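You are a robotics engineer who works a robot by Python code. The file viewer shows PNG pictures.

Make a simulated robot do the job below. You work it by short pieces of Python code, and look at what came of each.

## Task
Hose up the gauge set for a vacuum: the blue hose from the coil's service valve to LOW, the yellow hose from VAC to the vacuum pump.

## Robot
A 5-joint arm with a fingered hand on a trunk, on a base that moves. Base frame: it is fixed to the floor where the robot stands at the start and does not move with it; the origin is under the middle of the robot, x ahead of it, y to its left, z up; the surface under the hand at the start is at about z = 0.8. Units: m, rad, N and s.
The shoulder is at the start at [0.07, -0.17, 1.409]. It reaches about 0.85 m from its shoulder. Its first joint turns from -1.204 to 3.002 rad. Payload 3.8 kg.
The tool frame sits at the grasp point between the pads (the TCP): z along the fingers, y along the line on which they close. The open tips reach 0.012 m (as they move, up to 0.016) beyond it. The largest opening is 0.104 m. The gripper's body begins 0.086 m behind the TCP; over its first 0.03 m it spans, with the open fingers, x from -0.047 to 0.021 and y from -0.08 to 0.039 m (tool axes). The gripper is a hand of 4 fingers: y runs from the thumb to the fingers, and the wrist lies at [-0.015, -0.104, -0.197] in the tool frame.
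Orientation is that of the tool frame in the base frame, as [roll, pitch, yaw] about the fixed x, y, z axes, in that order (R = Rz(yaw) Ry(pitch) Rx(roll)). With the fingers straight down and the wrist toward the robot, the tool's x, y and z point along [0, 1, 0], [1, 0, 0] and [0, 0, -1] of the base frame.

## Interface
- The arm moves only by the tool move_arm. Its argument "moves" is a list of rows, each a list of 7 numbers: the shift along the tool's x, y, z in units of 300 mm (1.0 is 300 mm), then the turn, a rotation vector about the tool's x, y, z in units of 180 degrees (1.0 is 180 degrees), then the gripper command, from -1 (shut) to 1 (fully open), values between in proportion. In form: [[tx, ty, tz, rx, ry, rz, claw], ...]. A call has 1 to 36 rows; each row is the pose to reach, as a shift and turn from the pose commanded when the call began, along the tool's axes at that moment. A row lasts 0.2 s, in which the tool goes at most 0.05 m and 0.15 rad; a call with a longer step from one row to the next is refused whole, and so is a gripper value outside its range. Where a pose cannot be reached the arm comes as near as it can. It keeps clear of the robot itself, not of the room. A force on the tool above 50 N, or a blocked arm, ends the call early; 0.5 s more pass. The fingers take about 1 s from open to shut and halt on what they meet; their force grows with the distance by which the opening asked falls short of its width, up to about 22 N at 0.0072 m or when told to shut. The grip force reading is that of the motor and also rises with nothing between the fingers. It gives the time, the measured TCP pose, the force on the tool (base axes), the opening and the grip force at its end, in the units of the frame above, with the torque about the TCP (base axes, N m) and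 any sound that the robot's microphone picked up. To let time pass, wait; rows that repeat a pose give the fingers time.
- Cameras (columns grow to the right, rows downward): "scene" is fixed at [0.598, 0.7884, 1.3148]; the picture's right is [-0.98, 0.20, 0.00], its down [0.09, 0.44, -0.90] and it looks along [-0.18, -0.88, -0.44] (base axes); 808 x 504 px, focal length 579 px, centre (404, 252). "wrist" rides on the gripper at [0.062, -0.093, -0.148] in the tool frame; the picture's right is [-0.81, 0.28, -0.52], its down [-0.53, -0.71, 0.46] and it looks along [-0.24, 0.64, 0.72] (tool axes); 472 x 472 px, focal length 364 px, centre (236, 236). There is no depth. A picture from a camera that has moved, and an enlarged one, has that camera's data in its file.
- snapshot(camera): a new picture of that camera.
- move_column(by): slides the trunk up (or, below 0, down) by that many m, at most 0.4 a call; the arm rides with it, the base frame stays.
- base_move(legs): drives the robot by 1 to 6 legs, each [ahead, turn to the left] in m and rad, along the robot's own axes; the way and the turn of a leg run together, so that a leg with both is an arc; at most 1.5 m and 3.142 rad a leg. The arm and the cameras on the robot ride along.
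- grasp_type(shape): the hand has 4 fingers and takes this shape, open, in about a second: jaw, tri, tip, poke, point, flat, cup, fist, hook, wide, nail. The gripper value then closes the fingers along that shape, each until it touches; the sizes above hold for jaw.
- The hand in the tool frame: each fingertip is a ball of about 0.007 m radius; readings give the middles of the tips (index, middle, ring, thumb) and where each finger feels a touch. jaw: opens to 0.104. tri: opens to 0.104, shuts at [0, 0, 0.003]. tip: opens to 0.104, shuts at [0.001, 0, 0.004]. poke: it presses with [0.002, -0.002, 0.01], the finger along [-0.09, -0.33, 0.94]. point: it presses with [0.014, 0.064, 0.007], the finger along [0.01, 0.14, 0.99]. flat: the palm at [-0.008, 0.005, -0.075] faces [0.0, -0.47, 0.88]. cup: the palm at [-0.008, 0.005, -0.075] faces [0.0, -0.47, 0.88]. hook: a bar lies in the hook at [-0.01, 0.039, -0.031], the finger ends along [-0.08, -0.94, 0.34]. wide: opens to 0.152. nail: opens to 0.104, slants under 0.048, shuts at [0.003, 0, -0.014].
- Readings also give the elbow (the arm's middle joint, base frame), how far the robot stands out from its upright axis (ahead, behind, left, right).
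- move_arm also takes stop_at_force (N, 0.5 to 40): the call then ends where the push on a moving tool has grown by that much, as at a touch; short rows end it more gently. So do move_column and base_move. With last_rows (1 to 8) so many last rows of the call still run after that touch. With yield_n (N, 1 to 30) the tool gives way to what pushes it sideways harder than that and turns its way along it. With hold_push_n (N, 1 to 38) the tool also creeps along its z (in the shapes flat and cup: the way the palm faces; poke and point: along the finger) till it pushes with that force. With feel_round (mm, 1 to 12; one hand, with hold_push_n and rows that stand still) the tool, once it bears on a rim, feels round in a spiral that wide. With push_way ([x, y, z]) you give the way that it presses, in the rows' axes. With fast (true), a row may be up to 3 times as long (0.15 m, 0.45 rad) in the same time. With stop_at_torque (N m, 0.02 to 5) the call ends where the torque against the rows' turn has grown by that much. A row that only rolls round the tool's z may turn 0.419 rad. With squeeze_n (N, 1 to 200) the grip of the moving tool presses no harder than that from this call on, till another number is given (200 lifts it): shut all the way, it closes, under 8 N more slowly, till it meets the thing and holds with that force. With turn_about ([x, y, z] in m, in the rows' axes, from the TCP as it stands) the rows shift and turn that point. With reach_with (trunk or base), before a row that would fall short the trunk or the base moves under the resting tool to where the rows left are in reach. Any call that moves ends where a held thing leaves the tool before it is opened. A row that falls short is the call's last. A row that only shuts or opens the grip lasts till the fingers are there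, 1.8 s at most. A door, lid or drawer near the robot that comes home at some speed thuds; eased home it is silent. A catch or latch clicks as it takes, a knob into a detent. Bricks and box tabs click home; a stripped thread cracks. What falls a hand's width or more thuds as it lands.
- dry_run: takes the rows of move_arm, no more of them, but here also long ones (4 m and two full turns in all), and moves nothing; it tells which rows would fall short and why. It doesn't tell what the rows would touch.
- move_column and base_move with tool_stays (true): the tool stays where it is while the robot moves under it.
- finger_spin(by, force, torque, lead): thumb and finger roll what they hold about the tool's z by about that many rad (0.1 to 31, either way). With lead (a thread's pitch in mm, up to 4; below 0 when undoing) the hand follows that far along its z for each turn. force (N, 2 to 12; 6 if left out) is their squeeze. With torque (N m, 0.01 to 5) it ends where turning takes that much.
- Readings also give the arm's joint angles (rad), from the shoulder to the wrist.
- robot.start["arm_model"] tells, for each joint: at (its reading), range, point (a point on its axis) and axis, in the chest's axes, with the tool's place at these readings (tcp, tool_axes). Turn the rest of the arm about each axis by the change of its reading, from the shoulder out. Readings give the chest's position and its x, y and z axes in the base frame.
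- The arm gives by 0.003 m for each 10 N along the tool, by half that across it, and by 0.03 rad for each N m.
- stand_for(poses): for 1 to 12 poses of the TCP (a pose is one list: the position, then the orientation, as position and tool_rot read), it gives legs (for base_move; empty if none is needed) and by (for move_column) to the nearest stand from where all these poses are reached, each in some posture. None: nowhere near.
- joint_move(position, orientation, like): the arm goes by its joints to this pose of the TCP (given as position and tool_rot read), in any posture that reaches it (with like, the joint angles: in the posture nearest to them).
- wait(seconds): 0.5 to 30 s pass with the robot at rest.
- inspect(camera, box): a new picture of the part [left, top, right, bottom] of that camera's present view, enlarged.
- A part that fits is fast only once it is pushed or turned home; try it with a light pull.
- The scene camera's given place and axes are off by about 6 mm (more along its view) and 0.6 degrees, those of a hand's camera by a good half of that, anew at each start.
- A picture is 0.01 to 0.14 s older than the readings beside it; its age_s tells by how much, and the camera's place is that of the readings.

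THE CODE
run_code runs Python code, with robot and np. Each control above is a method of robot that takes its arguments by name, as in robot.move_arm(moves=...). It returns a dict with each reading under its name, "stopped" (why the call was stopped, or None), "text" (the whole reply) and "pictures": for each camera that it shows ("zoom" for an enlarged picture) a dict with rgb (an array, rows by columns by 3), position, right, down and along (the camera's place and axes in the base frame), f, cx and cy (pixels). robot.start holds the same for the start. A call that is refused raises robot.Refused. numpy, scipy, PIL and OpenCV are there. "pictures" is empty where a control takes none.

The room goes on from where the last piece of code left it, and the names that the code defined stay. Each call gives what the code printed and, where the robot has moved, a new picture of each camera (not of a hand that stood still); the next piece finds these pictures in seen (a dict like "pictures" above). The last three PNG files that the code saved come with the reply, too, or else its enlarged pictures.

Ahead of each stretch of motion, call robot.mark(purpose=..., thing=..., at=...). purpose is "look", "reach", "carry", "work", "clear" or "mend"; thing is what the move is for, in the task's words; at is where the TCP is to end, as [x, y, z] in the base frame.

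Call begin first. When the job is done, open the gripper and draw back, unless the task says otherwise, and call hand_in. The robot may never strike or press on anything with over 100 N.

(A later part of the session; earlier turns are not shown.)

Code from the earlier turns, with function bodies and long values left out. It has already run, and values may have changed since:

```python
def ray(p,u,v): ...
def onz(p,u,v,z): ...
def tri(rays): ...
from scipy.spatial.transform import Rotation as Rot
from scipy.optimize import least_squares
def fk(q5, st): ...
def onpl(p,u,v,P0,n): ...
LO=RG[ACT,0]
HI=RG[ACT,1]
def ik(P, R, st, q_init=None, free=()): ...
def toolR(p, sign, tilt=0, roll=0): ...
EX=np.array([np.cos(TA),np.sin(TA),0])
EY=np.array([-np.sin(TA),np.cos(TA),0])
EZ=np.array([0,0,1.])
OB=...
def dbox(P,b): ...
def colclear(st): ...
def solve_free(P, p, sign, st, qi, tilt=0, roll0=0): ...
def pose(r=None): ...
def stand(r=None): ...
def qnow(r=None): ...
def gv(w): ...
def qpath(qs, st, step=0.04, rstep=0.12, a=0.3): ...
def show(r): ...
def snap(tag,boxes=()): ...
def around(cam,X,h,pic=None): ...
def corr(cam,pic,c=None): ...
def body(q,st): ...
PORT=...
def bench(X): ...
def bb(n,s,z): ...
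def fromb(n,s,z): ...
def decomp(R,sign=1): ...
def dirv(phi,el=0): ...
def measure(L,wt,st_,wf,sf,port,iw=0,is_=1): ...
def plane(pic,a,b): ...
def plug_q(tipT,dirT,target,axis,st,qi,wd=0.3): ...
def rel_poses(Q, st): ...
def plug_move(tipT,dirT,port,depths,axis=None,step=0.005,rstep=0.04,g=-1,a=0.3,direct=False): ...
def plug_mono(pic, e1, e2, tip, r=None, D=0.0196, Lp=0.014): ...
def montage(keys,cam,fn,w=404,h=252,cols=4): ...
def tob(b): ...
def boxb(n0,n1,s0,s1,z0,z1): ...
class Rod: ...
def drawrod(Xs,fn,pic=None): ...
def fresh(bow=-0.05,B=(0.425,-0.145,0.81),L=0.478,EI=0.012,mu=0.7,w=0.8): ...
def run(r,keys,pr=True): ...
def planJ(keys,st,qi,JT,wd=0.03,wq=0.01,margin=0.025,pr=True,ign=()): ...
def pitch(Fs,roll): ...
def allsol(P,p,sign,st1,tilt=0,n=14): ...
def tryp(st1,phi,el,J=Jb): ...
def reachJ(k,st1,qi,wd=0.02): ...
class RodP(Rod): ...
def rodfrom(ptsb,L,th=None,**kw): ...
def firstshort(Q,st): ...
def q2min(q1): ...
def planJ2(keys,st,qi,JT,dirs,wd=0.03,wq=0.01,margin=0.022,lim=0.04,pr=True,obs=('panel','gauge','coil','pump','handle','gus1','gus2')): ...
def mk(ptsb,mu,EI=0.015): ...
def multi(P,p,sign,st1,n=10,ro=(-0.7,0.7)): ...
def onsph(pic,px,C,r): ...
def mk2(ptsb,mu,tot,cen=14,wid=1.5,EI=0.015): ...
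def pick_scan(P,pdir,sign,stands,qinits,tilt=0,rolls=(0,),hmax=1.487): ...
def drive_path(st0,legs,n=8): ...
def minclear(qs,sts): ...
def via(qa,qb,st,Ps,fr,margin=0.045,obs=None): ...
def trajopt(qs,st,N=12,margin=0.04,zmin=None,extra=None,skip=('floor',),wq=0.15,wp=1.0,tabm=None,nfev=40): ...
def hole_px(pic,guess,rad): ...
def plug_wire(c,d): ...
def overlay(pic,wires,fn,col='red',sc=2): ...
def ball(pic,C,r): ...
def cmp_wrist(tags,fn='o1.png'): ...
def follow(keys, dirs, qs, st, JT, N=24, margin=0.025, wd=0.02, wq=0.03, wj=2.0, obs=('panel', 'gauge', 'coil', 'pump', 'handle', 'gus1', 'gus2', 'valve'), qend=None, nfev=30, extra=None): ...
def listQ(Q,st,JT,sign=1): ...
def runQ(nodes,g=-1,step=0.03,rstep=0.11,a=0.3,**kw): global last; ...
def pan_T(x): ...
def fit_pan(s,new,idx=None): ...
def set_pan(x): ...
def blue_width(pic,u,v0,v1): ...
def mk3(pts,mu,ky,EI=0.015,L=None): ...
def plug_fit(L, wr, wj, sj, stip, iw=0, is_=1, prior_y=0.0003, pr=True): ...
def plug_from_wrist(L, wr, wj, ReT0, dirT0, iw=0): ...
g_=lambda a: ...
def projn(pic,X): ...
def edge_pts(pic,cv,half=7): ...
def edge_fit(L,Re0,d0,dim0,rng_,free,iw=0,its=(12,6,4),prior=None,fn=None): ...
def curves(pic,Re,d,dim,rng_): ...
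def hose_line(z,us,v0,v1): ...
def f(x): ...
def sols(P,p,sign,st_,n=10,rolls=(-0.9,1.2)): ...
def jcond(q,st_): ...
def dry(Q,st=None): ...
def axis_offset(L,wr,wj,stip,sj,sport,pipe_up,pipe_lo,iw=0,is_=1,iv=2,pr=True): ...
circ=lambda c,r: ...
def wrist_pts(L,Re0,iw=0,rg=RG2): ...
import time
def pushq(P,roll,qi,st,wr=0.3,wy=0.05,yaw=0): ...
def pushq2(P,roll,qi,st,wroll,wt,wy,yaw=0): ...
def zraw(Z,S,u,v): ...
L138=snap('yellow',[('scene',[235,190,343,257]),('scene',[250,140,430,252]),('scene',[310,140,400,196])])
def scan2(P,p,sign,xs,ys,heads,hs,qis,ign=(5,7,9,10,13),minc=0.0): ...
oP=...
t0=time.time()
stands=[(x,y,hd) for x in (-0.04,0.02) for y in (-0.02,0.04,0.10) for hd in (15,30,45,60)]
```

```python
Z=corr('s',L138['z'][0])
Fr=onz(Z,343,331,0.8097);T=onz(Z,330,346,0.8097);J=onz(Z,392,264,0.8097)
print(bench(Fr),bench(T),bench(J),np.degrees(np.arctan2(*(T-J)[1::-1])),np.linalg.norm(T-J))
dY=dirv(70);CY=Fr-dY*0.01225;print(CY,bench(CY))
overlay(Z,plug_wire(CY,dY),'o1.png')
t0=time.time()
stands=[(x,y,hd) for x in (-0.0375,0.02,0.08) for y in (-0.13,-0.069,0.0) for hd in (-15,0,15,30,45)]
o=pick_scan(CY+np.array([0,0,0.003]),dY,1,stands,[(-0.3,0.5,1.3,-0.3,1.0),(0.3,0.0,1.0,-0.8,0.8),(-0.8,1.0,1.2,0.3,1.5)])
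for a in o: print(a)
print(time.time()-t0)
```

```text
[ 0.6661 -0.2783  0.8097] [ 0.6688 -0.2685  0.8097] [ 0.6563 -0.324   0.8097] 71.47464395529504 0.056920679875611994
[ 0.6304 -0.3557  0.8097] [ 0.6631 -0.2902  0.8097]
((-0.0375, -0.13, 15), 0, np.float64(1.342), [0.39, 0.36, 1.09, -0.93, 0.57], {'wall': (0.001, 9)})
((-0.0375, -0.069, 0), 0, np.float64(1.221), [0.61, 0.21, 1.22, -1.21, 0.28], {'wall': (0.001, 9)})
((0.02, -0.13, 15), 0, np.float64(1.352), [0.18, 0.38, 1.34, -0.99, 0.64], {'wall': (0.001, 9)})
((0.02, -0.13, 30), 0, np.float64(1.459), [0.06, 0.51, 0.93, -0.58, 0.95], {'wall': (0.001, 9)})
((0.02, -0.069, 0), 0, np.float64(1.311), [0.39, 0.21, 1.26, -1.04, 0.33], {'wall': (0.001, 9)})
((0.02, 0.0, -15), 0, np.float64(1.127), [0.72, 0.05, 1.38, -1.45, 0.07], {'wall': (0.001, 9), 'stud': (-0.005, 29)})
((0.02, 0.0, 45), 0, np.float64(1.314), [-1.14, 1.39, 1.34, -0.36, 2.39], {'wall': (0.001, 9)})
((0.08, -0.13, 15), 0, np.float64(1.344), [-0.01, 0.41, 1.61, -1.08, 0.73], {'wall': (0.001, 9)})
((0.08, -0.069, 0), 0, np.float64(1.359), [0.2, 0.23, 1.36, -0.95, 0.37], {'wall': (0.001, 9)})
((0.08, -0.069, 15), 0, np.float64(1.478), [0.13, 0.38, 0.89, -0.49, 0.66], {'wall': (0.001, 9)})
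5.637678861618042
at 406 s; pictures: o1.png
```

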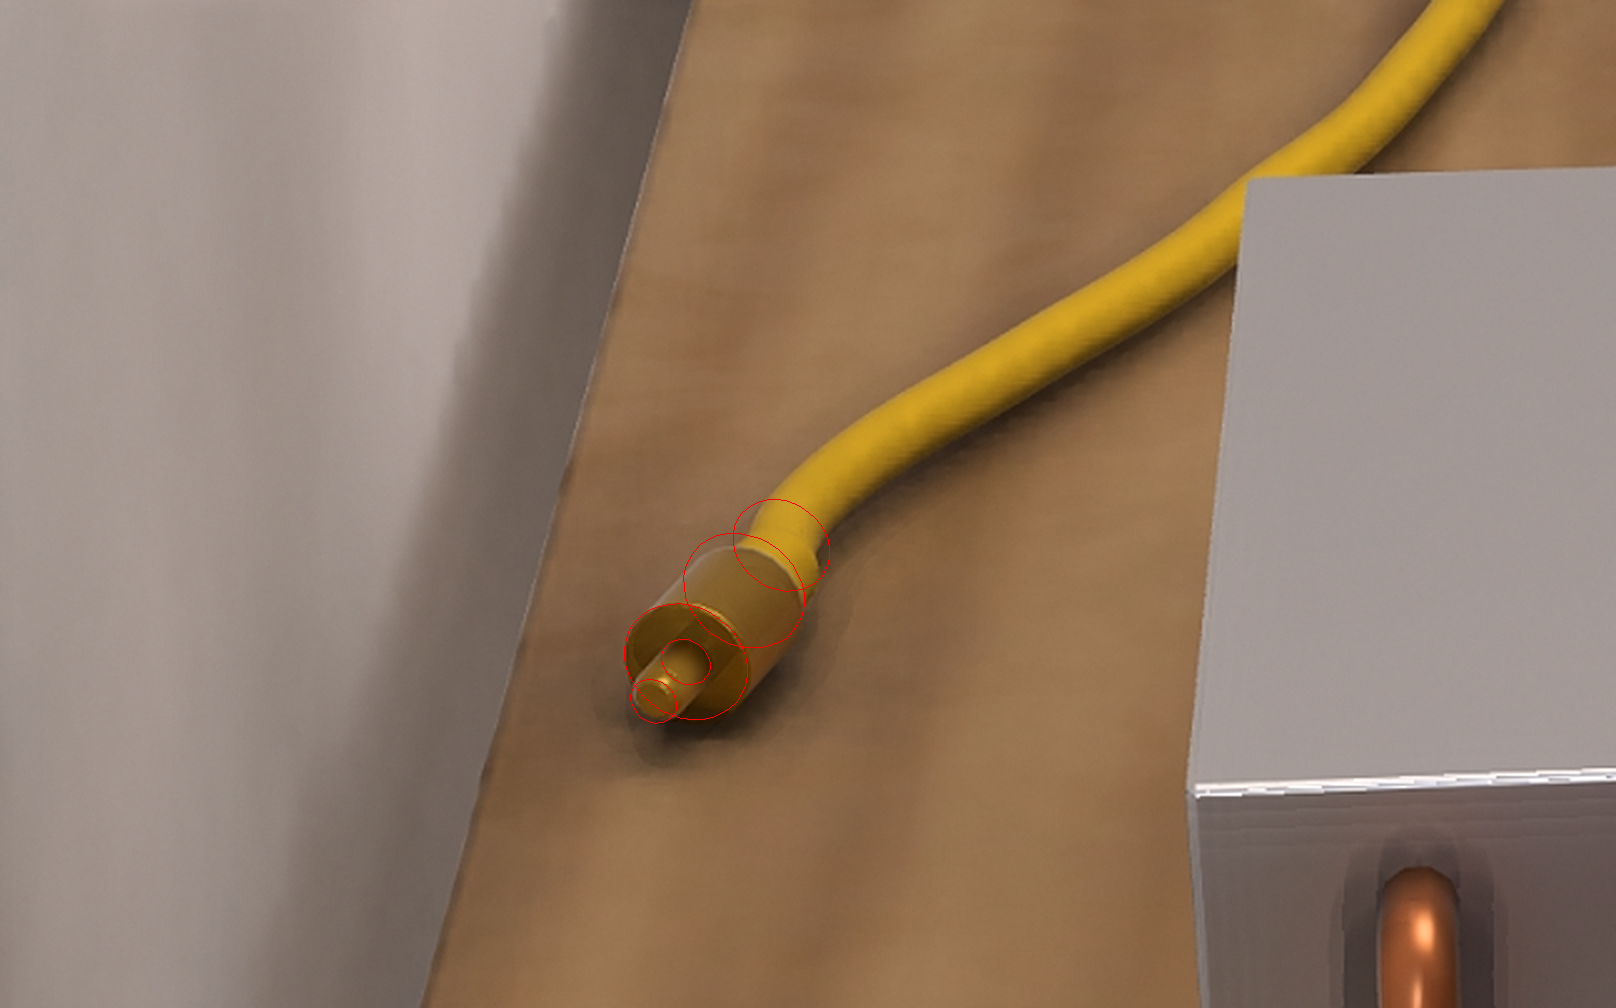

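```python
stands=[(-0.0375,-0.069,hd) for hd in (-5,0,3,6,9,12)]
for ro in (0,-4):
  for ph in (67,70,73):
    o=pick_scan(CY+np.array([0,0,0.003]),dirv(ph),1,stands,[(0.6,0.2,1.2,-1.2,0.3)],rolls=(ro,),tilt=np.radians(2))
    for a in o: print(ph,a)
oV=scan2(PORT['VAC']-EX*0.015,EX,1,(-0.0375,),(-0.069,),(40,44,48,52,56,60),(1.42,1.45,1.478),[((0.5,0.05,0.8,-1.3,2.6),0.6)],minc=-0.02)
for o in oV: print(o)
```

```text
67 ((-0.0375, -0.069, 0), 0, np.float64(1.217), [0.61, 0.21, 1.23, -1.22, 0.35], {'wall': (0.002, 9)})
67 ((-0.0375, -0.069, 3), 0, np.float64(1.313), [0.56, 0.24, 0.96, -0.91, 0.4], {'wall': (0.002, 9)})
67 ((-0.0375, -0.069, 6), 0, np.float64(1.37), [0.58, 0.27, 0.69, -0.68, 0.44], {'wall': (0.002, 9)})
67 ((-0.0375, -0.069, 9), 0, np.float64(1.406), [0.66, 0.3, 0.38, -0.46, 0.46], {'wall': (0.002, 9)})
70 ((-0.0375, -0.069, 0), 0, np.float64(1.342), [0.64, 0.18, 0.74, -0.75, 0.3], {'wall': (0.002, 9)})
70 ((-0.0375, -0.069, 3), 0, np.float64(1.391), [0.77, 0.21, 0.28, -0.42, 0.31], {'wall': (0.002, 9)})
73 ((-0.0375, -0.069, -5), 0, np.float64(1.338), [0.72, 0.1, 0.61, -0.69, 0.18], {'wall': (0.001, 10)})
67 ((-0.0375, -0.069, 0), -4, np.float64(1.117), [0.66, 0.23, 1.47, -1.45, 0.33], {'wall': (0.004, 9), 'stud': (0.035, 29), 'parts': (0.04, 29), 'parts2': (0.049, 29), 'stud2': (0.023, 28)})
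67 ((-0.0375, -0.069, 3), -4, np.float64(1.24), [0.51, 0.27, 1.27, -1.11, 0.42], {'wall': (0.004, 9)})
67 ((-0.0375, -0.069, 6), -4, np.float64(1.304), [0.46, 0.3, 1.1, -0.91, 0.47], {'wall': (0.004, 9)})
67 ((-0.0375, -0.069, 9), -4, np.float64(1.348), [0.44, 0.34, 0.95, -0.76, 0.52], {'wall': (0.004, 9)})
67 ((-0.0375, -0.069, 12), -4, np.float64(1.381), [0.44, 0.37, 0.8, -0.62, 0.57], {'wall': (0.004, 9)})
70 ((-0.0375, -0.069, 0), -4, np.float64(1.271), [0.54, 0.2, 1.13, -0.98, 0.32], {'wall': (0.004, 9)})
70 ((-0.0375, -0.069, 3), -4, np.float64(1.339), [0.53, 0.24, 0.89, -0.74, 0.37], {'wall': (0.004, 9)})
70 ((-0.0375, -0.069, 6), -4, np.float64(1.383), [0.56, 0.27, 0.66, -0.55, 0.4], {'wall': (0.004, 9)})
70 ((-0.0375, -0.069, 9), -4, np.float64(1.414), [0.63, 0.3, 0.38, -0.35, 0.42], {'wall': (0.004, 9)})
73 ((-0.0375, -0.069, -5), -4, np.float64(1.262), [0.6, 0.11, 1.07, -0.96, 0.19], {'wall': (0.004, 10)})
(0.017, -0.0375, -0.069, 40, 1.45, np.float64(43.3), [0.43, -0.08, 1.0, -1.35, 2.4], np.float64(0.0209), {'panel': 0.021, 'gauge': 0.017})
(0.017, -0.0375, -0.069, 40, 1.478, np.float64(43.0), [0.47, -0.08, 0.83, -1.22, 2.4], np.float64(0.0186), {'gauge': 0.017})
(0.017, -0.0375, -0.069, 44, 1.45, np.float64(39.6), [0.43, -0.03, 1.02, -1.41, 2.45], np.float64(0.0199), {'panel': 0.022, 'gauge': 0.017})
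(0.017, -0.0375, -0.069, 44, 1.478, np.float64(39.4), [0.46, -0.03, 0.86, -1.29, 2.45], np.float64(0.018), {'gauge': 0.017})
(0.017, -0.0375, -0.069, 48, 1.45, np.float64(35.3), [0.43, 0.02, 1.03, -1.48, 2.5], np.float64(0.0188), {'panel': 0.025, 'gauge': 0.017})
(0.017, -0.0375, -0.069, 48, 1.478, np.float64(35.4), [0.46, 0.02, 0.87, -1.36, 2.5], np.float64(0.017), {'gauge': 0.017})
(0.017, -0.0375, -0.069, 52, 1.45, np.float64(30.6), [0.44, 0.07, 1.02, -1.55, 2.55], np.float64(0.0177), {'panel': 0.028, 'gauge': 0.017})
(0.017, -0.0375, -0.069, 52, 1.478, np.float64(30.9), [0.47, 0.07, 0.87, -1.42, 2.55], np.float64(0.0158), {'gauge': 0.017})
(0.017, -0.0375, -0.069, 56, 1.45, np.float64(25.3), [0.45, 0.12, 0.98, -1.61, 2.59], np.float64(0.0164), {'panel': 0.031, 'gauge': 0.017})
(0.017, -0.0375, -0.069, 56, 1.478, np.float64(26.0), [0.48, 0.11, 0.83, -1.48, 2.59], np.float64(0.0144), {'gauge': 0.017})
(0.017, -0.0375, -0.069, 60, 1.45, np.float64(19.7), [0.48, 0.17, 0.93, -1.67, 2.62], np.float64(0.0152), {'panel': 0.035, 'gauge': 0.017})
(0.017, -0.0375, -0.069, 60, 1.478, np.float64(20.6), [0.5, 0.16, 0.77, -1.53, 2.62], np.float64(0.013), {'gauge': 0.017})
(0.013, -0.0375, -0.069, 60, 1.42, np.float64(18.9), [0.46, 0.17, 1.06, -1.8, 2.62], np.float64(0.0168), {'panel': 0.013, 'gauge': 0.017})
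(0.008, -0.0375, -0.069, 56, 1.42, np.float64(24.8), [0.44, 0.12, 1.11, -1.73, 2.59], np.float64(0.0179), {'panel': 0.008, 'gauge': 0.017})
(0.005, -0.0375, -0.069, 52, 1.42, np.float64(30.3), [0.42, 0.07, 1.15, -1.67, 2.55], np.float64(0.0189), {'panel': 0.005, 'gauge': 0.017})
(0.002, -0.0375, -0.069, 48, 1.42, np.float64(35.2), [0.41, 0.02, 1.16, -1.6, 2.5], np.float64(0.02), {'panel': 0.002, 'gauge': 0.017})
(-0.001, -0.0375, -0.069, 44, 1.42, np.float64(39.7), [0.41, -0.03, 1.16, -1.53, 2.45], np.float64(0.021), {'panel': -0.001, 'gauge': 0.017})
(-0.002, -0.0375, -0.069, 40, 1.42, np.float64(43.7), [0.4, -0.09, 1.14, -1.46, 2.4], np.float64(0.022), {'panel': -0.002, 'gauge': 0.017})
at 406 s; pictures: none, as the robot has not moved
```

```python
st=stand();qa=qnow();print(bench(fk(qa,st)[0]))
qs=[qa]
for P,ro,w_ in [((0.298,0.0,0.838),-32,0.1),((0.315,-0.04,0.87),-28,0.03),((0.36,-0.075,0.945),-15,0.01)]:
    qs.append(pushq2(fromb(*P),ro,qs[-1],st,w_,w_,w_*0.5,yaw=-5 if ro<-20 else -25))
Q=qpath(qs,st,step=0.03,rstep=0.1);listQ(Q,st,np.zeros(3),-1)
turn=np.radians(5.5)-st[2]
sts=drive_path(st,[(0,turn)],n=12)
print(minclear([Q[-1]],sts));print([bench(fk(Q[-1],s_)[0]).round(2).tolist() for s_ in sts[::3]],[round(colclear(s_),3) for s_ in sts])
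print(dry(Q))
```

```text
[0.2969 0.0208 0.8322]
0 [-0.87  0.46  1.57  0.55  0.3 ] [0.297 0.012 0.834] [-13.4, 0.4, -32.1] {'table': (0.031, 12), 'gus1': (0.015, 9)}
1 [-0.91  0.51  1.56  0.59  0.33] [ 0.299 -0.005  0.84 ] [-11.1, -0.2, -31.7] {'gus1': (0.032, 9)}
2 [-0.97  0.6   1.58  0.62  0.34] [ 0.306 -0.025  0.852] [-6.1, 0.9, -30.2] {}
3 [-1.02  0.69  1.61  0.64  0.34] [ 0.312 -0.037  0.865] [-0.8, 1.7, -28.9] {}
4 [-1.05  0.79  1.61  0.7   0.36] [ 0.321 -0.042  0.879] [4.6, 2.0, -29.1] {}
5 [-1.07  0.88  1.59  0.79  0.4 ] [ 0.33  -0.047  0.894] [9.8, 1.0, -30.1] {}
6 [-1.09  0.96  1.55  0.9   0.44] [ 0.339 -0.053  0.911] [14.5, -1.1, -31.7] {}
7 [-1.1   1.03  1.49  1.03  0.5 ] [ 0.349 -0.063  0.927] [18.5, -4.1, -33.7] {}
8 [-1.1   1.07  1.44  1.12  0.55] [ 0.356 -0.07   0.939] [20.8, -6.4, -35.1] {}
9 [-1.1   1.08  1.42  1.17  0.57] [ 0.36  -0.075  0.945] [21.8, -7.7, -35.8] {}
{'comp': (0.038, 0)}
[[0.36, -0.07, 0.94], [0.35, -0.18, 0.94], [0.3, -0.28, 0.94], [0.24, -0.36, 0.94]] [np.float64(0.054), np.float64(0.065), np.float64(0.077), np.float64(0.09), np.float64(0.101), np.float64(0.111), np.float64(0.121), np.float64(0.132), np.float64(0.142), np.float64(0.152), np.float64(0.163), np.float64(0.173)]
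every row is in reach
at 406 s; pictures: scene, wrist
```

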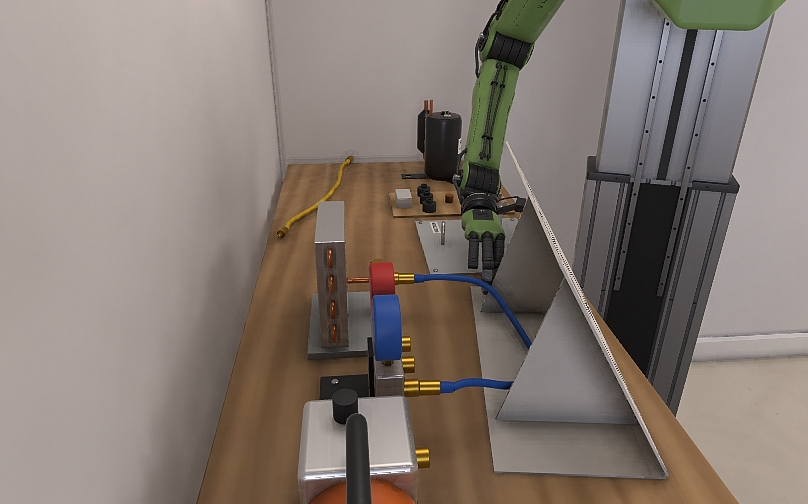

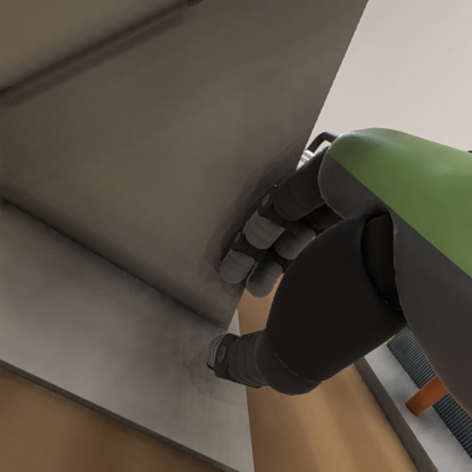

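```python
qpk=np.array([0.5,0.27,0.9,-0.73,0.43])
# the blue hose near the valve as an obstacle
RBm=np.array([EX,EY,EZ]).T
OB['bsv']=(fromb(0.375,0.05,0.868),np.array([0.075,0.012,0.014]),RBm)
def fr(q):
    res=[0.1*(q-qa),0.05*(q-qpk)]
    for s_ in sts[::2]+[sts[-1]]:
        B,rr=body(q,s_);res.append(5*np.maximum(0.06-np.array([(dbox(B,b)-rr).min() for b in OB.values()]),0))
    return np.r_[np.concatenate(res),5*max(0.92-fk(q,st)[0][2],0)]
qr=least_squares(fr,np.array([-0.9,0.8,1.75,0.1,0.35]),bounds=(LO+0.06,HI-0.06)).x
print(qr,bench(fk(qr,st)[0]),minclear([qr],sts))
q1_=pushq2(fromb(0.299,-0.004,0.838),-31,qa,st,0.1,0.1,0.05,yaw=-5)
Qr=trajopt([q1_,qr],st,N=6,margin=0.035)
Q=qpath([qa]+list(Qr),st,step=0.03,rstep=0.1);listQ(Q,st,np.zeros(3),-1);print(dry(Q))
```

```text
[-0.9256  0.9052  1.6163  0.7703  0.3724] [0.3568 0.0278 0.9192] {'gus1': (0.06, 9), 'bsv': (0.059, 12), 'stud': (0.058, 12)}
0 [-0.87  0.46  1.57  0.53  0.31] [0.297 0.01  0.833] [-13.4, 0.4, -31.3] {'table': (0.03, 12), 'gus1': (0.017, 9), 'bsv': (0.003, 10)}
1 [-0.92  0.53  1.58  0.59  0.33] [ 0.301 -0.008  0.845] [-9.8, 0.2, -31.6] {'bsv': (0.024, 10)}
2 [-0.95  0.61  1.59  0.66  0.33] [ 0.306 -0.008  0.865] [-4.8, 1.4, -33.8] {}
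3 [-0.96  0.69  1.61  0.71  0.34] [ 0.317 -0.003  0.883] [0.2, 2.9, -35.4] {}
4 [-0.95  0.79  1.61  0.74  0.35] [0.333 0.009 0.899] [5.2, 4.9, -36.3] {}
5 [-0.93  0.87  1.62  0.76  0.37] [0.349 0.022 0.913] [9.4, 6.9, -36.4] {}
6 [-0.93  0.91  1.62  0.77  0.37] [0.357 0.028 0.919] [11.2, 7.8, -36.4] {}
every row is in reach
at 406 s; pictures: scene, wrist
```

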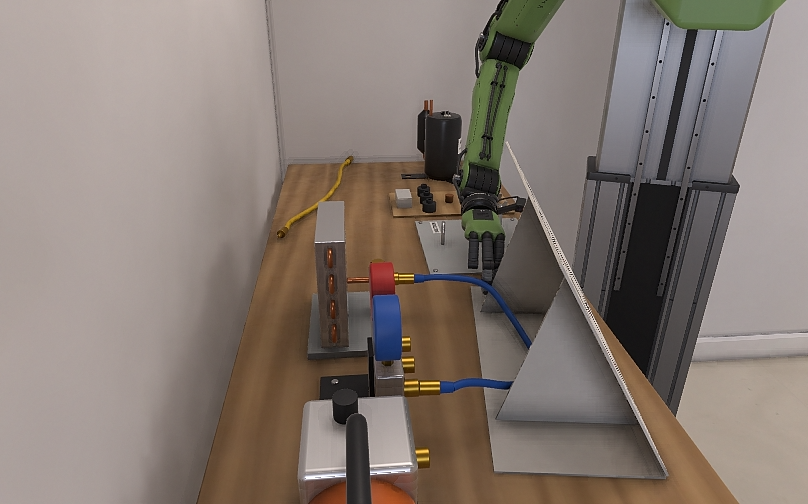

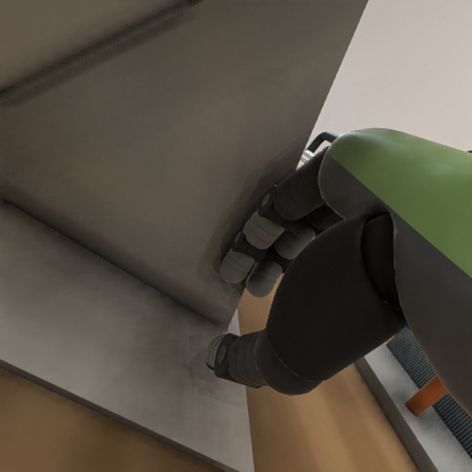

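```python
def posq(P,qi,st,wq=0.02,qref=None):
    qref=qi if qref is None else qref
    return least_squares(lambda q:np.r_[5*(fk(q,st)[0]-P),wq*(q-qref)],np.clip(qi,LO+0.061,HI-0.061),bounds=(LO+0.06,HI-0.06)).x
q2_=posq(fromb(0.312,-0.02,0.872),q1_,st);q3_=posq(fromb(0.355,-0.015,0.922),q2_,st,qref=np.array([-0.9,0.9,1.65,0.5,0.4]))
Q=qpath([qa,q1_,q2_,q3_],st,step=0.03,rstep=0.1);listQ(Q,st,np.zeros(3),-1)
mc=minclear([q3_],sts);print(mc)
if min([v[0] for v in mc.values()]+[1])>0.035:
    robot.mark(purpose='clear',thing='instruction stand',at=[float(v) for v in fk(q3_,st)[0]])
    ok=runQ([q1_,q2_,q3_],g=gv(0.028),step=0.03,rstep=0.1)
    if ok:
        robot.mark(purpose='reach',thing='yellow hose',at=[float(v) for v in CY+np.array([0,0,0.003])])
        last=robot.base_move(legs=[[0,float(np.radians(5.5)-stand()[2])]]);show(last)
        L139=snap('turned',[('scene',[440,380,700,504])])
```

```text
0 [-0.87  0.46  1.57  0.53  0.3 ] [0.297 0.011 0.833] [-13.5, 0.5, -31.5] {'table': (0.031, 12), 'gus1': (0.015, 9), 'bsv': (0.002, 10)}
1 [-0.91  0.52  1.57  0.57  0.33] [ 0.3   -0.007  0.84 ] [-10.9, 0.0, -31.0] {'gus1': (0.033, 9), 'bsv': (0.02, 10)}
2 [-0.96  0.6   1.59  0.63  0.33] [ 0.306 -0.017  0.857] [-5.7, 1.4, -31.8] {}
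3 [-0.99  0.68  1.61  0.68  0.33] [ 0.312 -0.02   0.872] [-0.5, 2.8, -32.4] {}
4 [-1.01  0.77  1.62  0.71  0.33] [ 0.322 -0.023  0.886] [4.8, 3.9, -32.0] {}
5 [-1.04  0.87  1.63  0.74  0.35] [ 0.331 -0.023  0.899] [10.2, 4.2, -31.3] {}
6 [-1.06  0.98  1.64  0.76  0.38] [ 0.342 -0.021  0.911] [15.6, 4.0, -30.1] {}
7 [-1.07  1.06  1.64  0.77  0.41] [ 0.35  -0.017  0.919] [19.3, 3.8, -28.9] {}
8 [-1.07  1.1   1.64  0.77  0.42] [ 0.355 -0.015  0.922] [21.0, 3.6, -28.2] {}
{}
9 rows; end [ 0.3517 -0.0508  0.922 ] [-1.07  1.1   1.64  0.77  0.42] {'table': (0.031, 12), 'gus1': (0.015, 9), 'stud': (0.054, 0), 'stud3': (0.04, 3), 'bsv': (0.002, 10)}
every row is in reach
{'t': 408.3, 'stopped': None, 'position': [0.3525, -0.0477, 0.9235], 'tool_rot': [2.65, 0.058, -2.774], 'force': [0.4, 0.4, -0.1], 'moment': [0.0, -0.01, -0.02], 'gripper_width': 0.0279, 'gripper_force': 0.0, 'joint angles': [-1.07, 1.103, 0.0, 1.648, 0.0, 0.768, 0.429], 'chest position': [-0.0367, -0.0677, 1.3986], 'robot x, y, heading': [-0.0375, -0.069, 1.088]}
fingertips: [[0.0092, 0.0205, 0.0037], [-0.0083, 0.0212, 0.004], [-0.0254, -0.0073, -0.0562], [0.0001, -0.0221, 0.0024]]
joints allow a turn about the tool's z of: [0.0, 0.0]
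{'t': 411.4, 'stopped': None, 'position': [0.185, -0.3892, 0.923], 'tool_rot': [2.649, 0.057, 2.486], 'force': [0.1, 0.4, -0.6], 'moment': [0.01, -0.01, -0.02], 'gripper_width': 0.0279, 'gripper_force': 0.1, 'joint angles': [-1.066, 1.094, 0.0, 1.646, 0.0, 0.764, 0.429], 'chest position': [-0.0381, -0.0689, 1.4009], 'robot x, y, heading': [-0.0396, -0.0678, 0.066]}
fingertips: [[0.0092, 0.0205, 0.0037], [-0.0083, 0.0212, 0.004], [-0.0254, -0.0073, -0.0562], [0.0001, -0.0221, 0.0024]]
at 411 s; pictures: scene, wrist, z1.png
```

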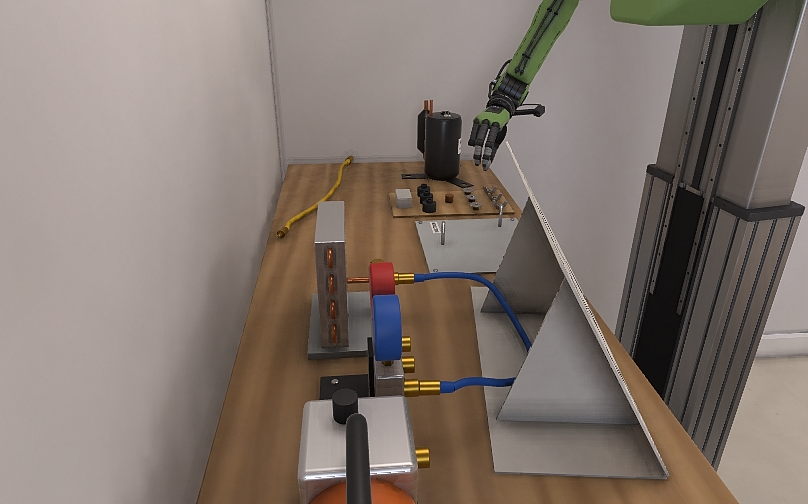

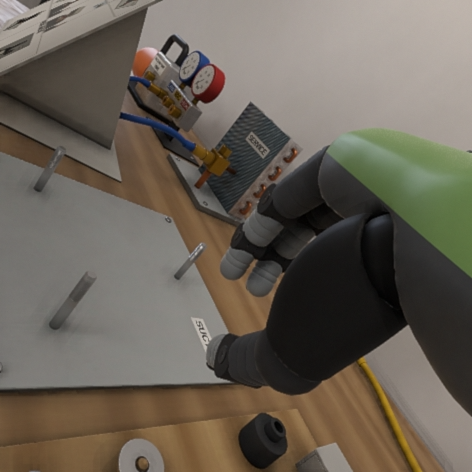

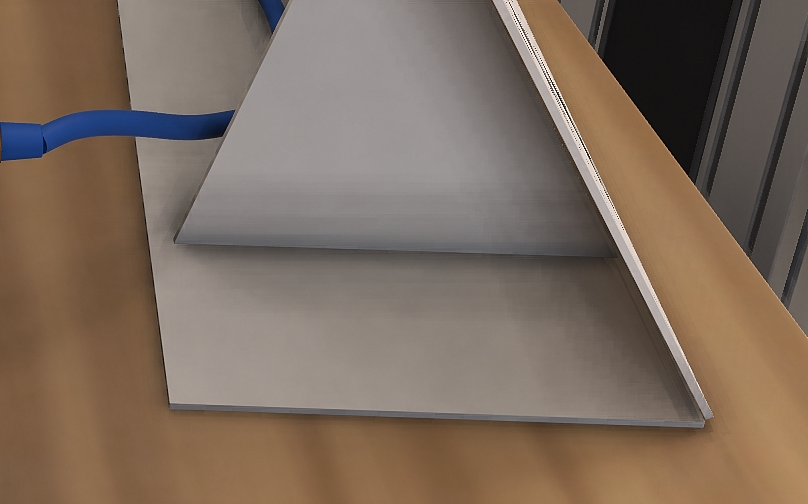

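```python
st=stand();qa=qnow();print(st)
for ph in (67,69,71):
  for ro in (0,-3,-5):
    q,s_,e=ik(CY+np.array([0,0,0.0035]),toolR(dirv(ph),1,np.radians(3),np.radians(ro)),st,np.array([0.5,0.27,0.9,-0.73,0.43]),free=(3,));print(ph,ro,q.round(2),s_[3].round(3),round(e,5))
qg,sg,e=ik(CY+np.array([0,0,0.0035])-EX*0.012,toolR(dirv(69),1,np.radians(3),np.radians(-3)),st,np.array([0.5,0.27,0.9,-0.73,0.43]),free=(3,));print(qg,sg)
Qr=trajopt([qa,qg],st,N=10,margin=0.05,zmin=lambda u:0.92-0.04*u)
Q=qpath(list(Qr),st,step=0.045,rstep=0.13);listQ(Q,st,np.zeros(3),1);print(dry(Q))
```

```text
[-0.0381 -0.0689  0.0723  1.4009]
67 0 [ 0.63  0.24  0.6  -0.63  0.41] 1.374 0.0
67 -3 [ 0.51  0.26  0.97 -0.83  0.44] 1.324 0.0
67 -5 [ 0.47  0.28  1.15 -0.94  0.45] 1.288 0.0
69 0 [ 0.87  0.23  0.03 -0.29  0.33] 1.393 0.00113
69 -3 [ 0.61  0.24  0.59 -0.53  0.39] 1.383 0.0
69 -5 [ 0.51  0.25  0.87 -0.69  0.41] 1.349 0.0
71 0 [ 0.87  0.23  0.03 -0.28  0.3 ] 1.394 0.00667
71 -3 [ 0.84  0.23  0.03 -0.2   0.31] 1.4 0.00263
71 -5 [ 0.8   0.23  0.1  -0.19  0.32] 1.405 0.0
[ 0.5485  0.2388  0.6719 -0.5589  0.4004] [-0.0381 -0.0689  0.0723  1.3888]
0 [-1.04  1.08  1.65  0.74  0.43] [ 0.235 -0.366  0.923] [141.2, -4.3, -28.4] {}
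1 [-0.99  1.05  1.66  0.7   0.43] [ 0.254 -0.363  0.923] [138.9, -6.0, -29.1] {}
2 [-0.92  1.01  1.66  0.64  0.43] [ 0.283 -0.359  0.923] [135.2, -8.1, -30.2] {}
3 [-0.83  0.95  1.67  0.55  0.44] [ 0.32  -0.354  0.924] [129.8, -10.3, -31.8] {}
4 [-0.71  0.87  1.67  0.44  0.44] [ 0.365 -0.348  0.926] [122.7, -11.7, -33.9] {}
5 [-0.59  0.79  1.67  0.32  0.44] [ 0.409 -0.343  0.93 ] [115.1, -11.8, -36.0] {}
6 [-0.47  0.7   1.66  0.2   0.44] [ 0.452 -0.339  0.933] [107.6, -10.6, -37.8] {}
7 [-0.35  0.61  1.62  0.07  0.44] [ 0.494 -0.334  0.934] [100.5, -8.3, -38.7] {}
8 [-0.21  0.53  1.57 -0.05  0.44] [ 0.535 -0.328  0.933] [93.9, -5.2, -38.0] {}
9 [-0.08  0.45  1.49 -0.18  0.44] [ 0.573 -0.322  0.926] [88.0, -1.9, -35.4] {}
10 [ 0.06  0.39  1.38 -0.29  0.43] [ 0.606 -0.315  0.913] [82.9, 0.9, -30.9] {}
11 [ 0.18  0.33  1.24 -0.38  0.43] [ 0.63  -0.308  0.893] [78.6, 2.8, -24.9] {}
12 [ 0.3   0.29  1.08 -0.45  0.42] [ 0.646 -0.302  0.871] [75.0, 3.7, -18.3] {'wall': (0.032, 10)}
13 [ 0.4   0.27  0.93 -0.5   0.41] [ 0.653 -0.297  0.853] [72.5, 3.8, -12.5] {'wall': (0.02, 9)}
14 [ 0.47  0.25  0.81 -0.53  0.41] [ 0.654 -0.293  0.839] [70.8, 3.6, -7.9] {'wall': (0.016, 9)}
15 [ 0.52  0.24  0.72 -0.55  0.4 ] [ 0.653 -0.291  0.83 ] [69.7, 3.3, -4.8] {'wall': (0.015, 9)}
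16 [ 0.55  0.24  0.67 -0.56  0.4 ] [ 0.651 -0.29   0.825] [69.2, 3.0, -3.0] {'wall': (0.016, 9)}
every row is in reach
at 411 s; pictures: scene, wrist
```

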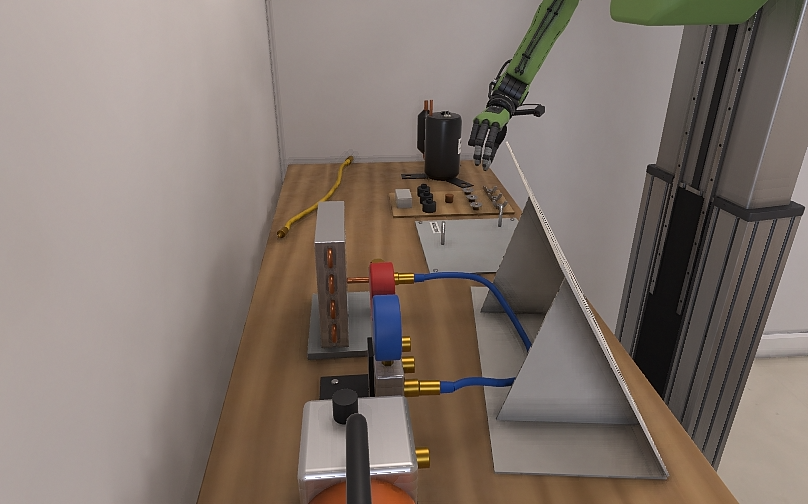

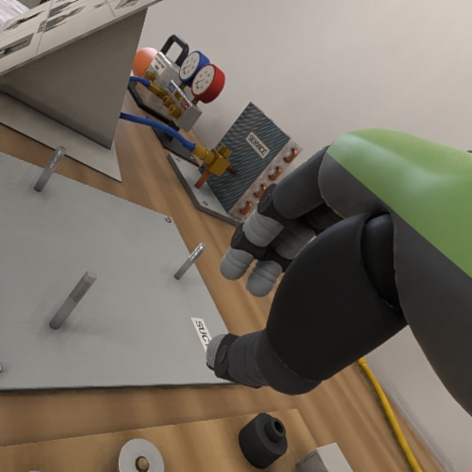

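```python
st2=st.copy();st2[3]=st[3]-0.04
qg,ro,e=solve_free(CY+np.array([0,0,0.0035])-EX*0.008,dirv(68.5),1,st2,np.array([0.5,0.27,0.9,-0.73,0.43]),np.radians(3),-0.06);print(qg,np.degrees(ro),e)
Qr=trajopt([qa,qg],st,N=10,margin=0.05,zmin=lambda u:0.91-0.06*u)
robot.mark(purpose='reach',thing='yellow hose',at=[float(v) for v in CY+np.array([0,0,0.003])])
if e<3e-4:
    ok=runQ(list(Qr[1:]),g=gv(0.028),step=0.045,rstep=0.13)
    L140=snap('pre',[around('wrist',CY,70),around('scene',CY+np.array([0,0,0.03]),45)])
```

```text
[ 0.5049  0.2499  0.8456 -0.6817  0.4186] -3.643422572620527 4.924317588392052e-12
16 rows; end [ 0.6224 -0.3549  0.8532] [ 0.5   0.25  0.85 -0.68  0.42] {'parts': (0.05, 12), 'wall': (0.012, 9)}
every row is in reach
{'t': 415.0, 'stopped': None, 'position': [0.623, -0.3552, 0.853], 'tool_rot': [3.08, -0.05, 1.199], 'force': [1.0, 0.5, -0.1], 'moment': [-0.01, 0.01, 0.0], 'gripper_width': 0.0279, 'gripper_force': 0.0, 'joint angles': [0.504, 0.251, 0.0, 0.853, 0.0, -0.691, 0.419], 'chest position': [-0.0383, -0.0688, 1.4009], 'robot x, y, heading': [-0.0396, -0.0677, 0.067]}
fingertips: [[0.0092, 0.0205, 0.0037], [-0.0083, 0.0212, 0.004], [-0.0254, -0.0073, -0.0562], [0.0001, -0.0221, 0.0024]]
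joints allow a turn about the tool's z of: [0.0, 0.0]
at 415 s; pictures: scene, wrist, z1.png, z2.png
```

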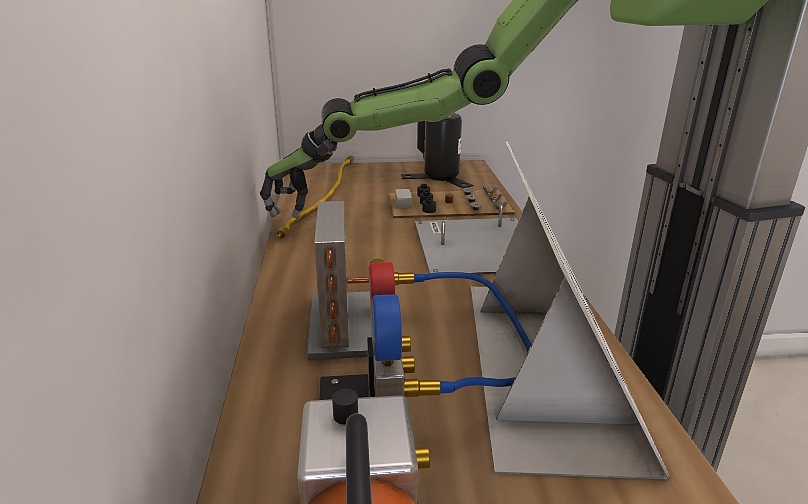

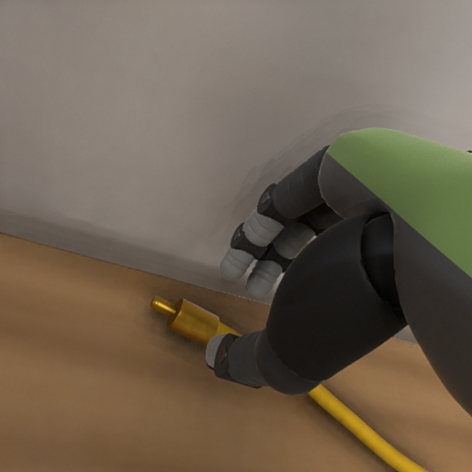

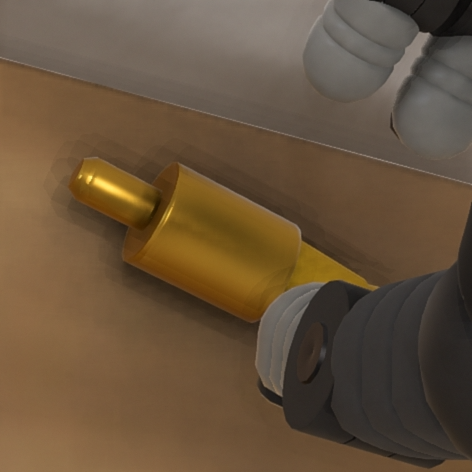

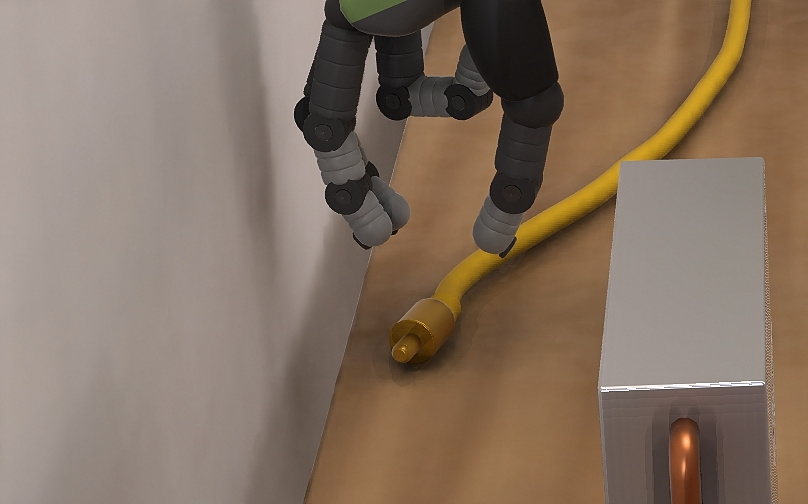

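```python
w=corr('w',L140['z'][0]);s=corr('s',L140['z'][1])
T,e1=tri([ray(w,78,180),ray(s,400,353)]);Fr,e2=tri([ray(w,151,212),ray(s,413,343)])
print(bench(T),bench(Fr),e1,e2,np.linalg.norm(T-Fr))
print('wrist on z',bench(onz(w,151,212,0.8115)),bench(onz(w,78,180,0.8127)))
d=dirv(69,4.5);C=Fr-d*0.01225
overlay(w,plug_wire(C,d),'o1.png');overlay(s,plug_wire(C,d),'o2.png')
p,R=pose(L140['r'])
for uv in ((294,112),(303,135),(326,197),(372,227),(495,233)):
    xx=-0.009 if uv[0]==294 else (0.009 if uv[0]<400 else 0)
    X=onpl(s,*uv,p+R[:,0]*xx,R[:,0]);print(uv,(R.T@(X-p)).round(4),bench(X).round(4))
```

```text
[ 0.6673 -0.2579  0.814 ] [ 0.6646 -0.2711  0.8123] [0.0008400641253793183, 0.0008400641253791408] [2.1295971454369427e-05, 2.129597145408766e-05] 0.013556351635207922
wrist on z [ 0.665  -0.2713  0.8115] [ 0.667  -0.258   0.8127]
(294, 112) [-0.009   0.0566 -0.033 ] [ 0.7053 -0.3154  0.8889]
(303, 135) [ 0.009   0.0457 -0.0311] [ 0.6998 -0.2951  0.8873]
(326, 197) [ 0.009   0.0375 -0.0079] [ 0.6936 -0.2922  0.8636]
(372, 227) [0.009  0.0199 0.0017] [ 0.6773 -0.2871  0.853 ]
(495, 233) [ 0.     -0.0246  0.0014] [ 0.6321 -0.2838  0.8501]
at 415 s; pictures: o1.png, o2.png
```

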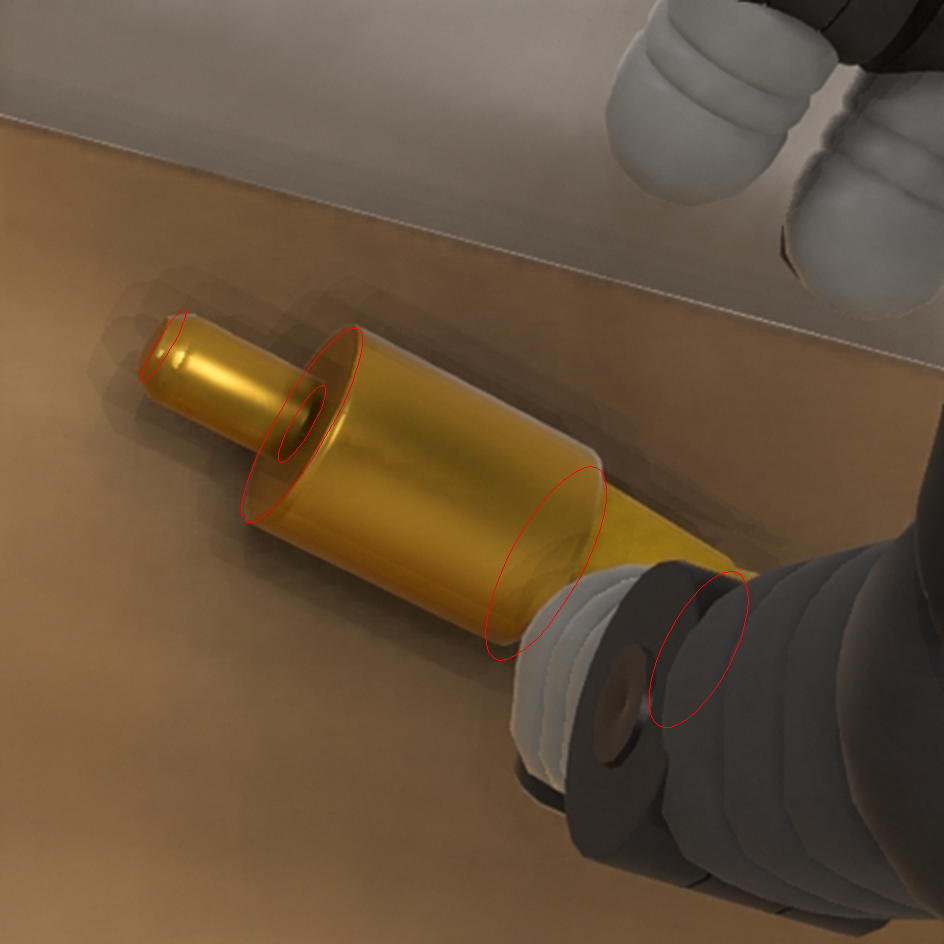

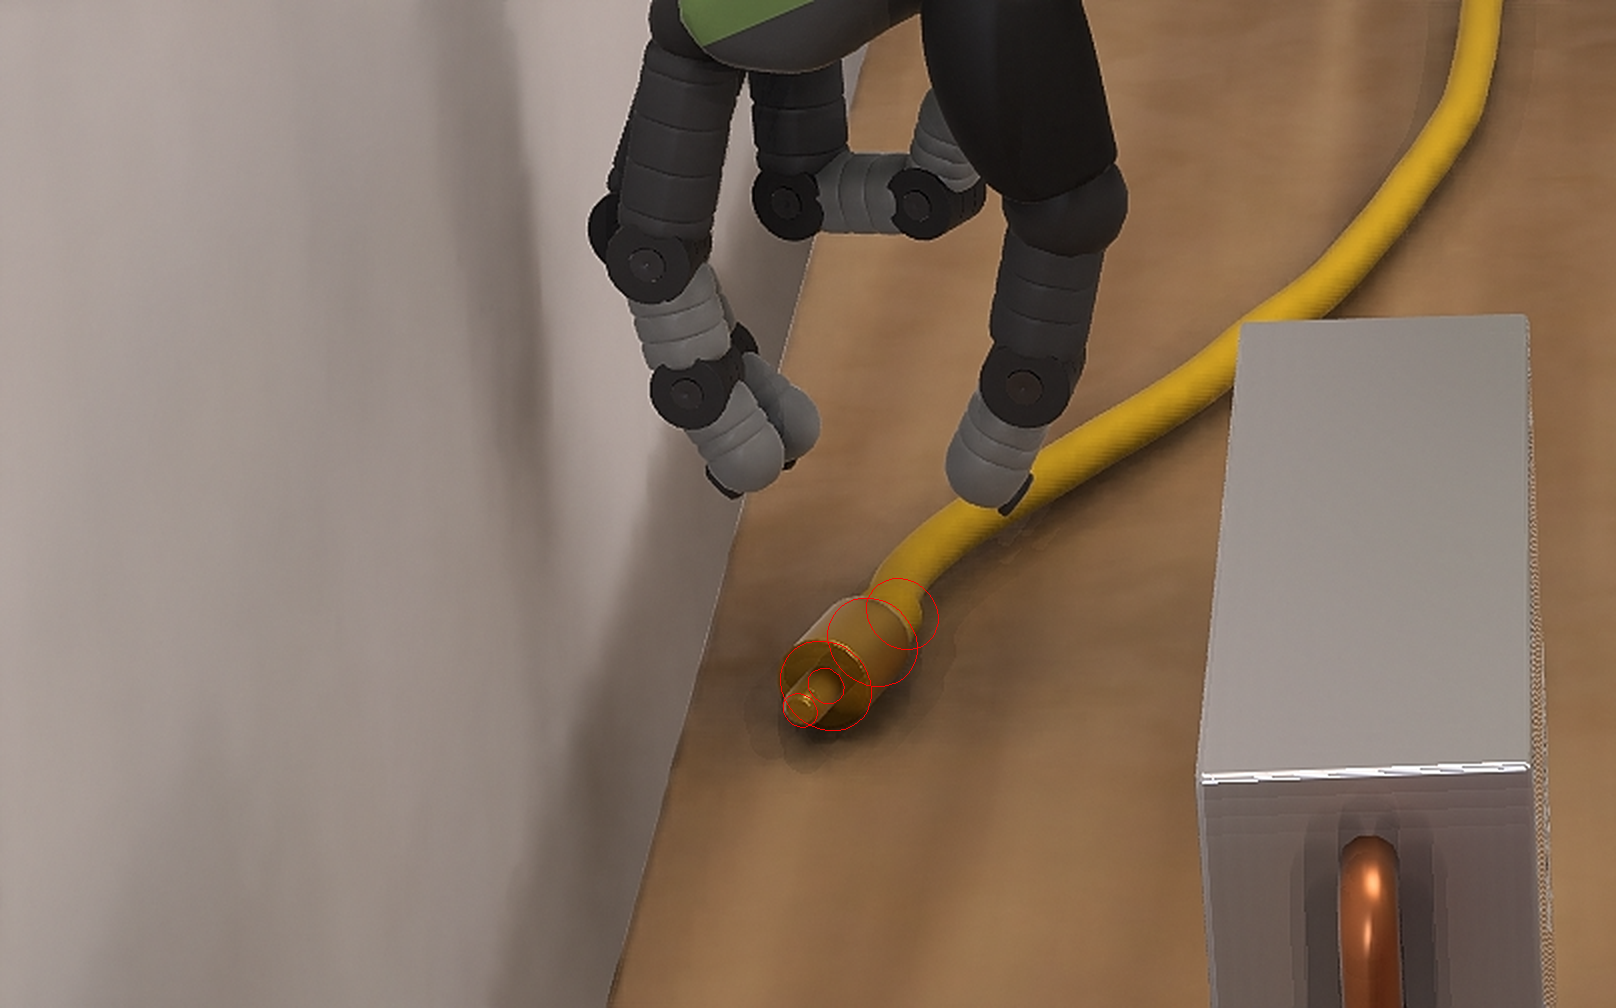

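```python
dY=dirv(71.7,4.5);CY=Fr-dY*0.01225;print(bench(CY))
st=stand();qa=qnow();off=pose()[0]-fk(qa,st)[0];dR=pose()[1]@fk(qa,st)[1].T;print(off,Rot.from_matrix(dR).as_rotvec())
for ph,ro in ((70,-5),(69.5,-5),(70,-6),(70.5,-6)):
    Rg=toolR(dirv(ph),1,np.radians(4),np.radians(ro));Pg=CY-Rg@np.array([0,0.0015,0.003])
    q,s_,e=ik(Pg-off,dR.T@Rg,st,qa,free=(3,));print(ph,ro,q.round(3),s_[3].round(4),round(e,5),bench(Pg).round(4))
Rg=toolR(dirv(70),1,np.radians(4),np.radians(-5.5));Pg=CY-Rg@np.array([0,0.0015,0.003])
qg,sg,e=ik(Pg-off,dR.T@Rg,st,qa,free=(3,));print(qg,sg,e,fk(qg,st)[0])
robot.mark(purpose='reach',thing='yellow hose',at=[float(v) for v in Pg])
if e<3e-4 and sg[3]<st[3]-0.018:
    ok=runQ([qg],g=gv(0.028),step=0.006,rstep=0.05)
    L141=snap('pre2',[around('wrist',CY,60),around('scene',CY+np.array([0,0,0.025]),42)])
    p,R=pose();print('nut in tool',R.T@(CY-p),decomp(R))
```

```text
[ 0.662  -0.283   0.8114]
[ 0.0007 -0.0004 -0.0016] [-0.0006  0.0002  0.0008]
70 -5 [ 0.594  0.226  0.549 -0.439  0.386] 1.3984 0.0 [ 0.6603 -0.2828  0.8142]
69.5 -5 [ 0.54   0.234  0.71  -0.55   0.405] 1.3814 0.0 [ 0.6603 -0.2827  0.8142]
70 -6 [ 0.524  0.235  0.734 -0.54   0.402] 1.38 0.0 [ 0.6602 -0.2827  0.8142]
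70.5 -6 [ 0.578  0.227  0.57  -0.427  0.382] 1.398 0.0 [ 0.6602 -0.2828  0.8142]
[ 0.5551  0.2305  0.6493 -0.4932  0.3946] [-0.0383 -0.0688  0.073   1.3894] 5.524582660158969e-14 [ 0.6275 -0.3476  0.8273]
at 415 s; pictures: none, as the robot has not moved
```

```python
Rg=toolR(dirv(69.7),1,np.radians(4),np.radians(-6));Pg=CY-Rg@np.array([0,0.0015,0.003])
qg,sg,e=ik(Pg-off,dR.T@Rg,st,qa,free=(3,));print(qg,sg,e,fk(qg,st)[0])
robot.mark(purpose='reach',thing='yellow hose',at=[float(v) for v in Pg])
if e<3e-4 and sg[3]<st[3]-0.02:
    ok=runQ([qg],g=gv(0.028),step=0.006,rstep=0.05)
    L141=snap('pre2',[around('wrist',CY,60),around('scene',CY+np.array([0,0,0.025]),42)])
    p,R=pose();print('nut in tool',R.T@(CY-p),decomp(R))
```

```text
[ 0.5034  0.2394  0.8099 -0.5965  0.4114] [-0.0383 -0.0688  0.073   1.3693] 1.710568680869994e-12 [ 0.6275 -0.3476  0.8473]
2 rows; end [ 0.6275 -0.3476  0.8473] [ 0.5   0.24  0.81 -0.6   0.41] {'wall': (0.009, 9)}
every row is in reach
{'t': 416.0, 'stopped': None, 'position': [0.6283, -0.3467, 0.8454], 'tool_rot': [3.036, -0.074, 1.223], 'force': [-1.0, 0.3, 0.1], 'moment': [0.02, 0.0, 0.02], 'gripper_width': 0.0279, 'gripper_force': 0.0, 'joint angles': [0.501, 0.239, 0.0, 0.808, 0.0, -0.59, 0.415], 'chest position': [-0.0385, -0.0689, 1.4009], 'robot x, y, heading': [-0.0396, -0.0677, 0.067]}
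fingertips: [[0.0092, 0.0205, 0.0037], [-0.0083, 0.0212, 0.004], [-0.0254, -0.0073, -0.0562], [0.0001, -0.0221, 0.0024]]
joints allow a turn about the tool's z of: [0.0, 0.0]
nut in tool [-0.0035 -0.0014  0.0339] {'phi': np.float64(70.1), 'tilt': np.float64(4.2), 'roll': np.float64(-6.0)}
at 416 s; pictures: scene, wrist, z1.png, z2.png
```

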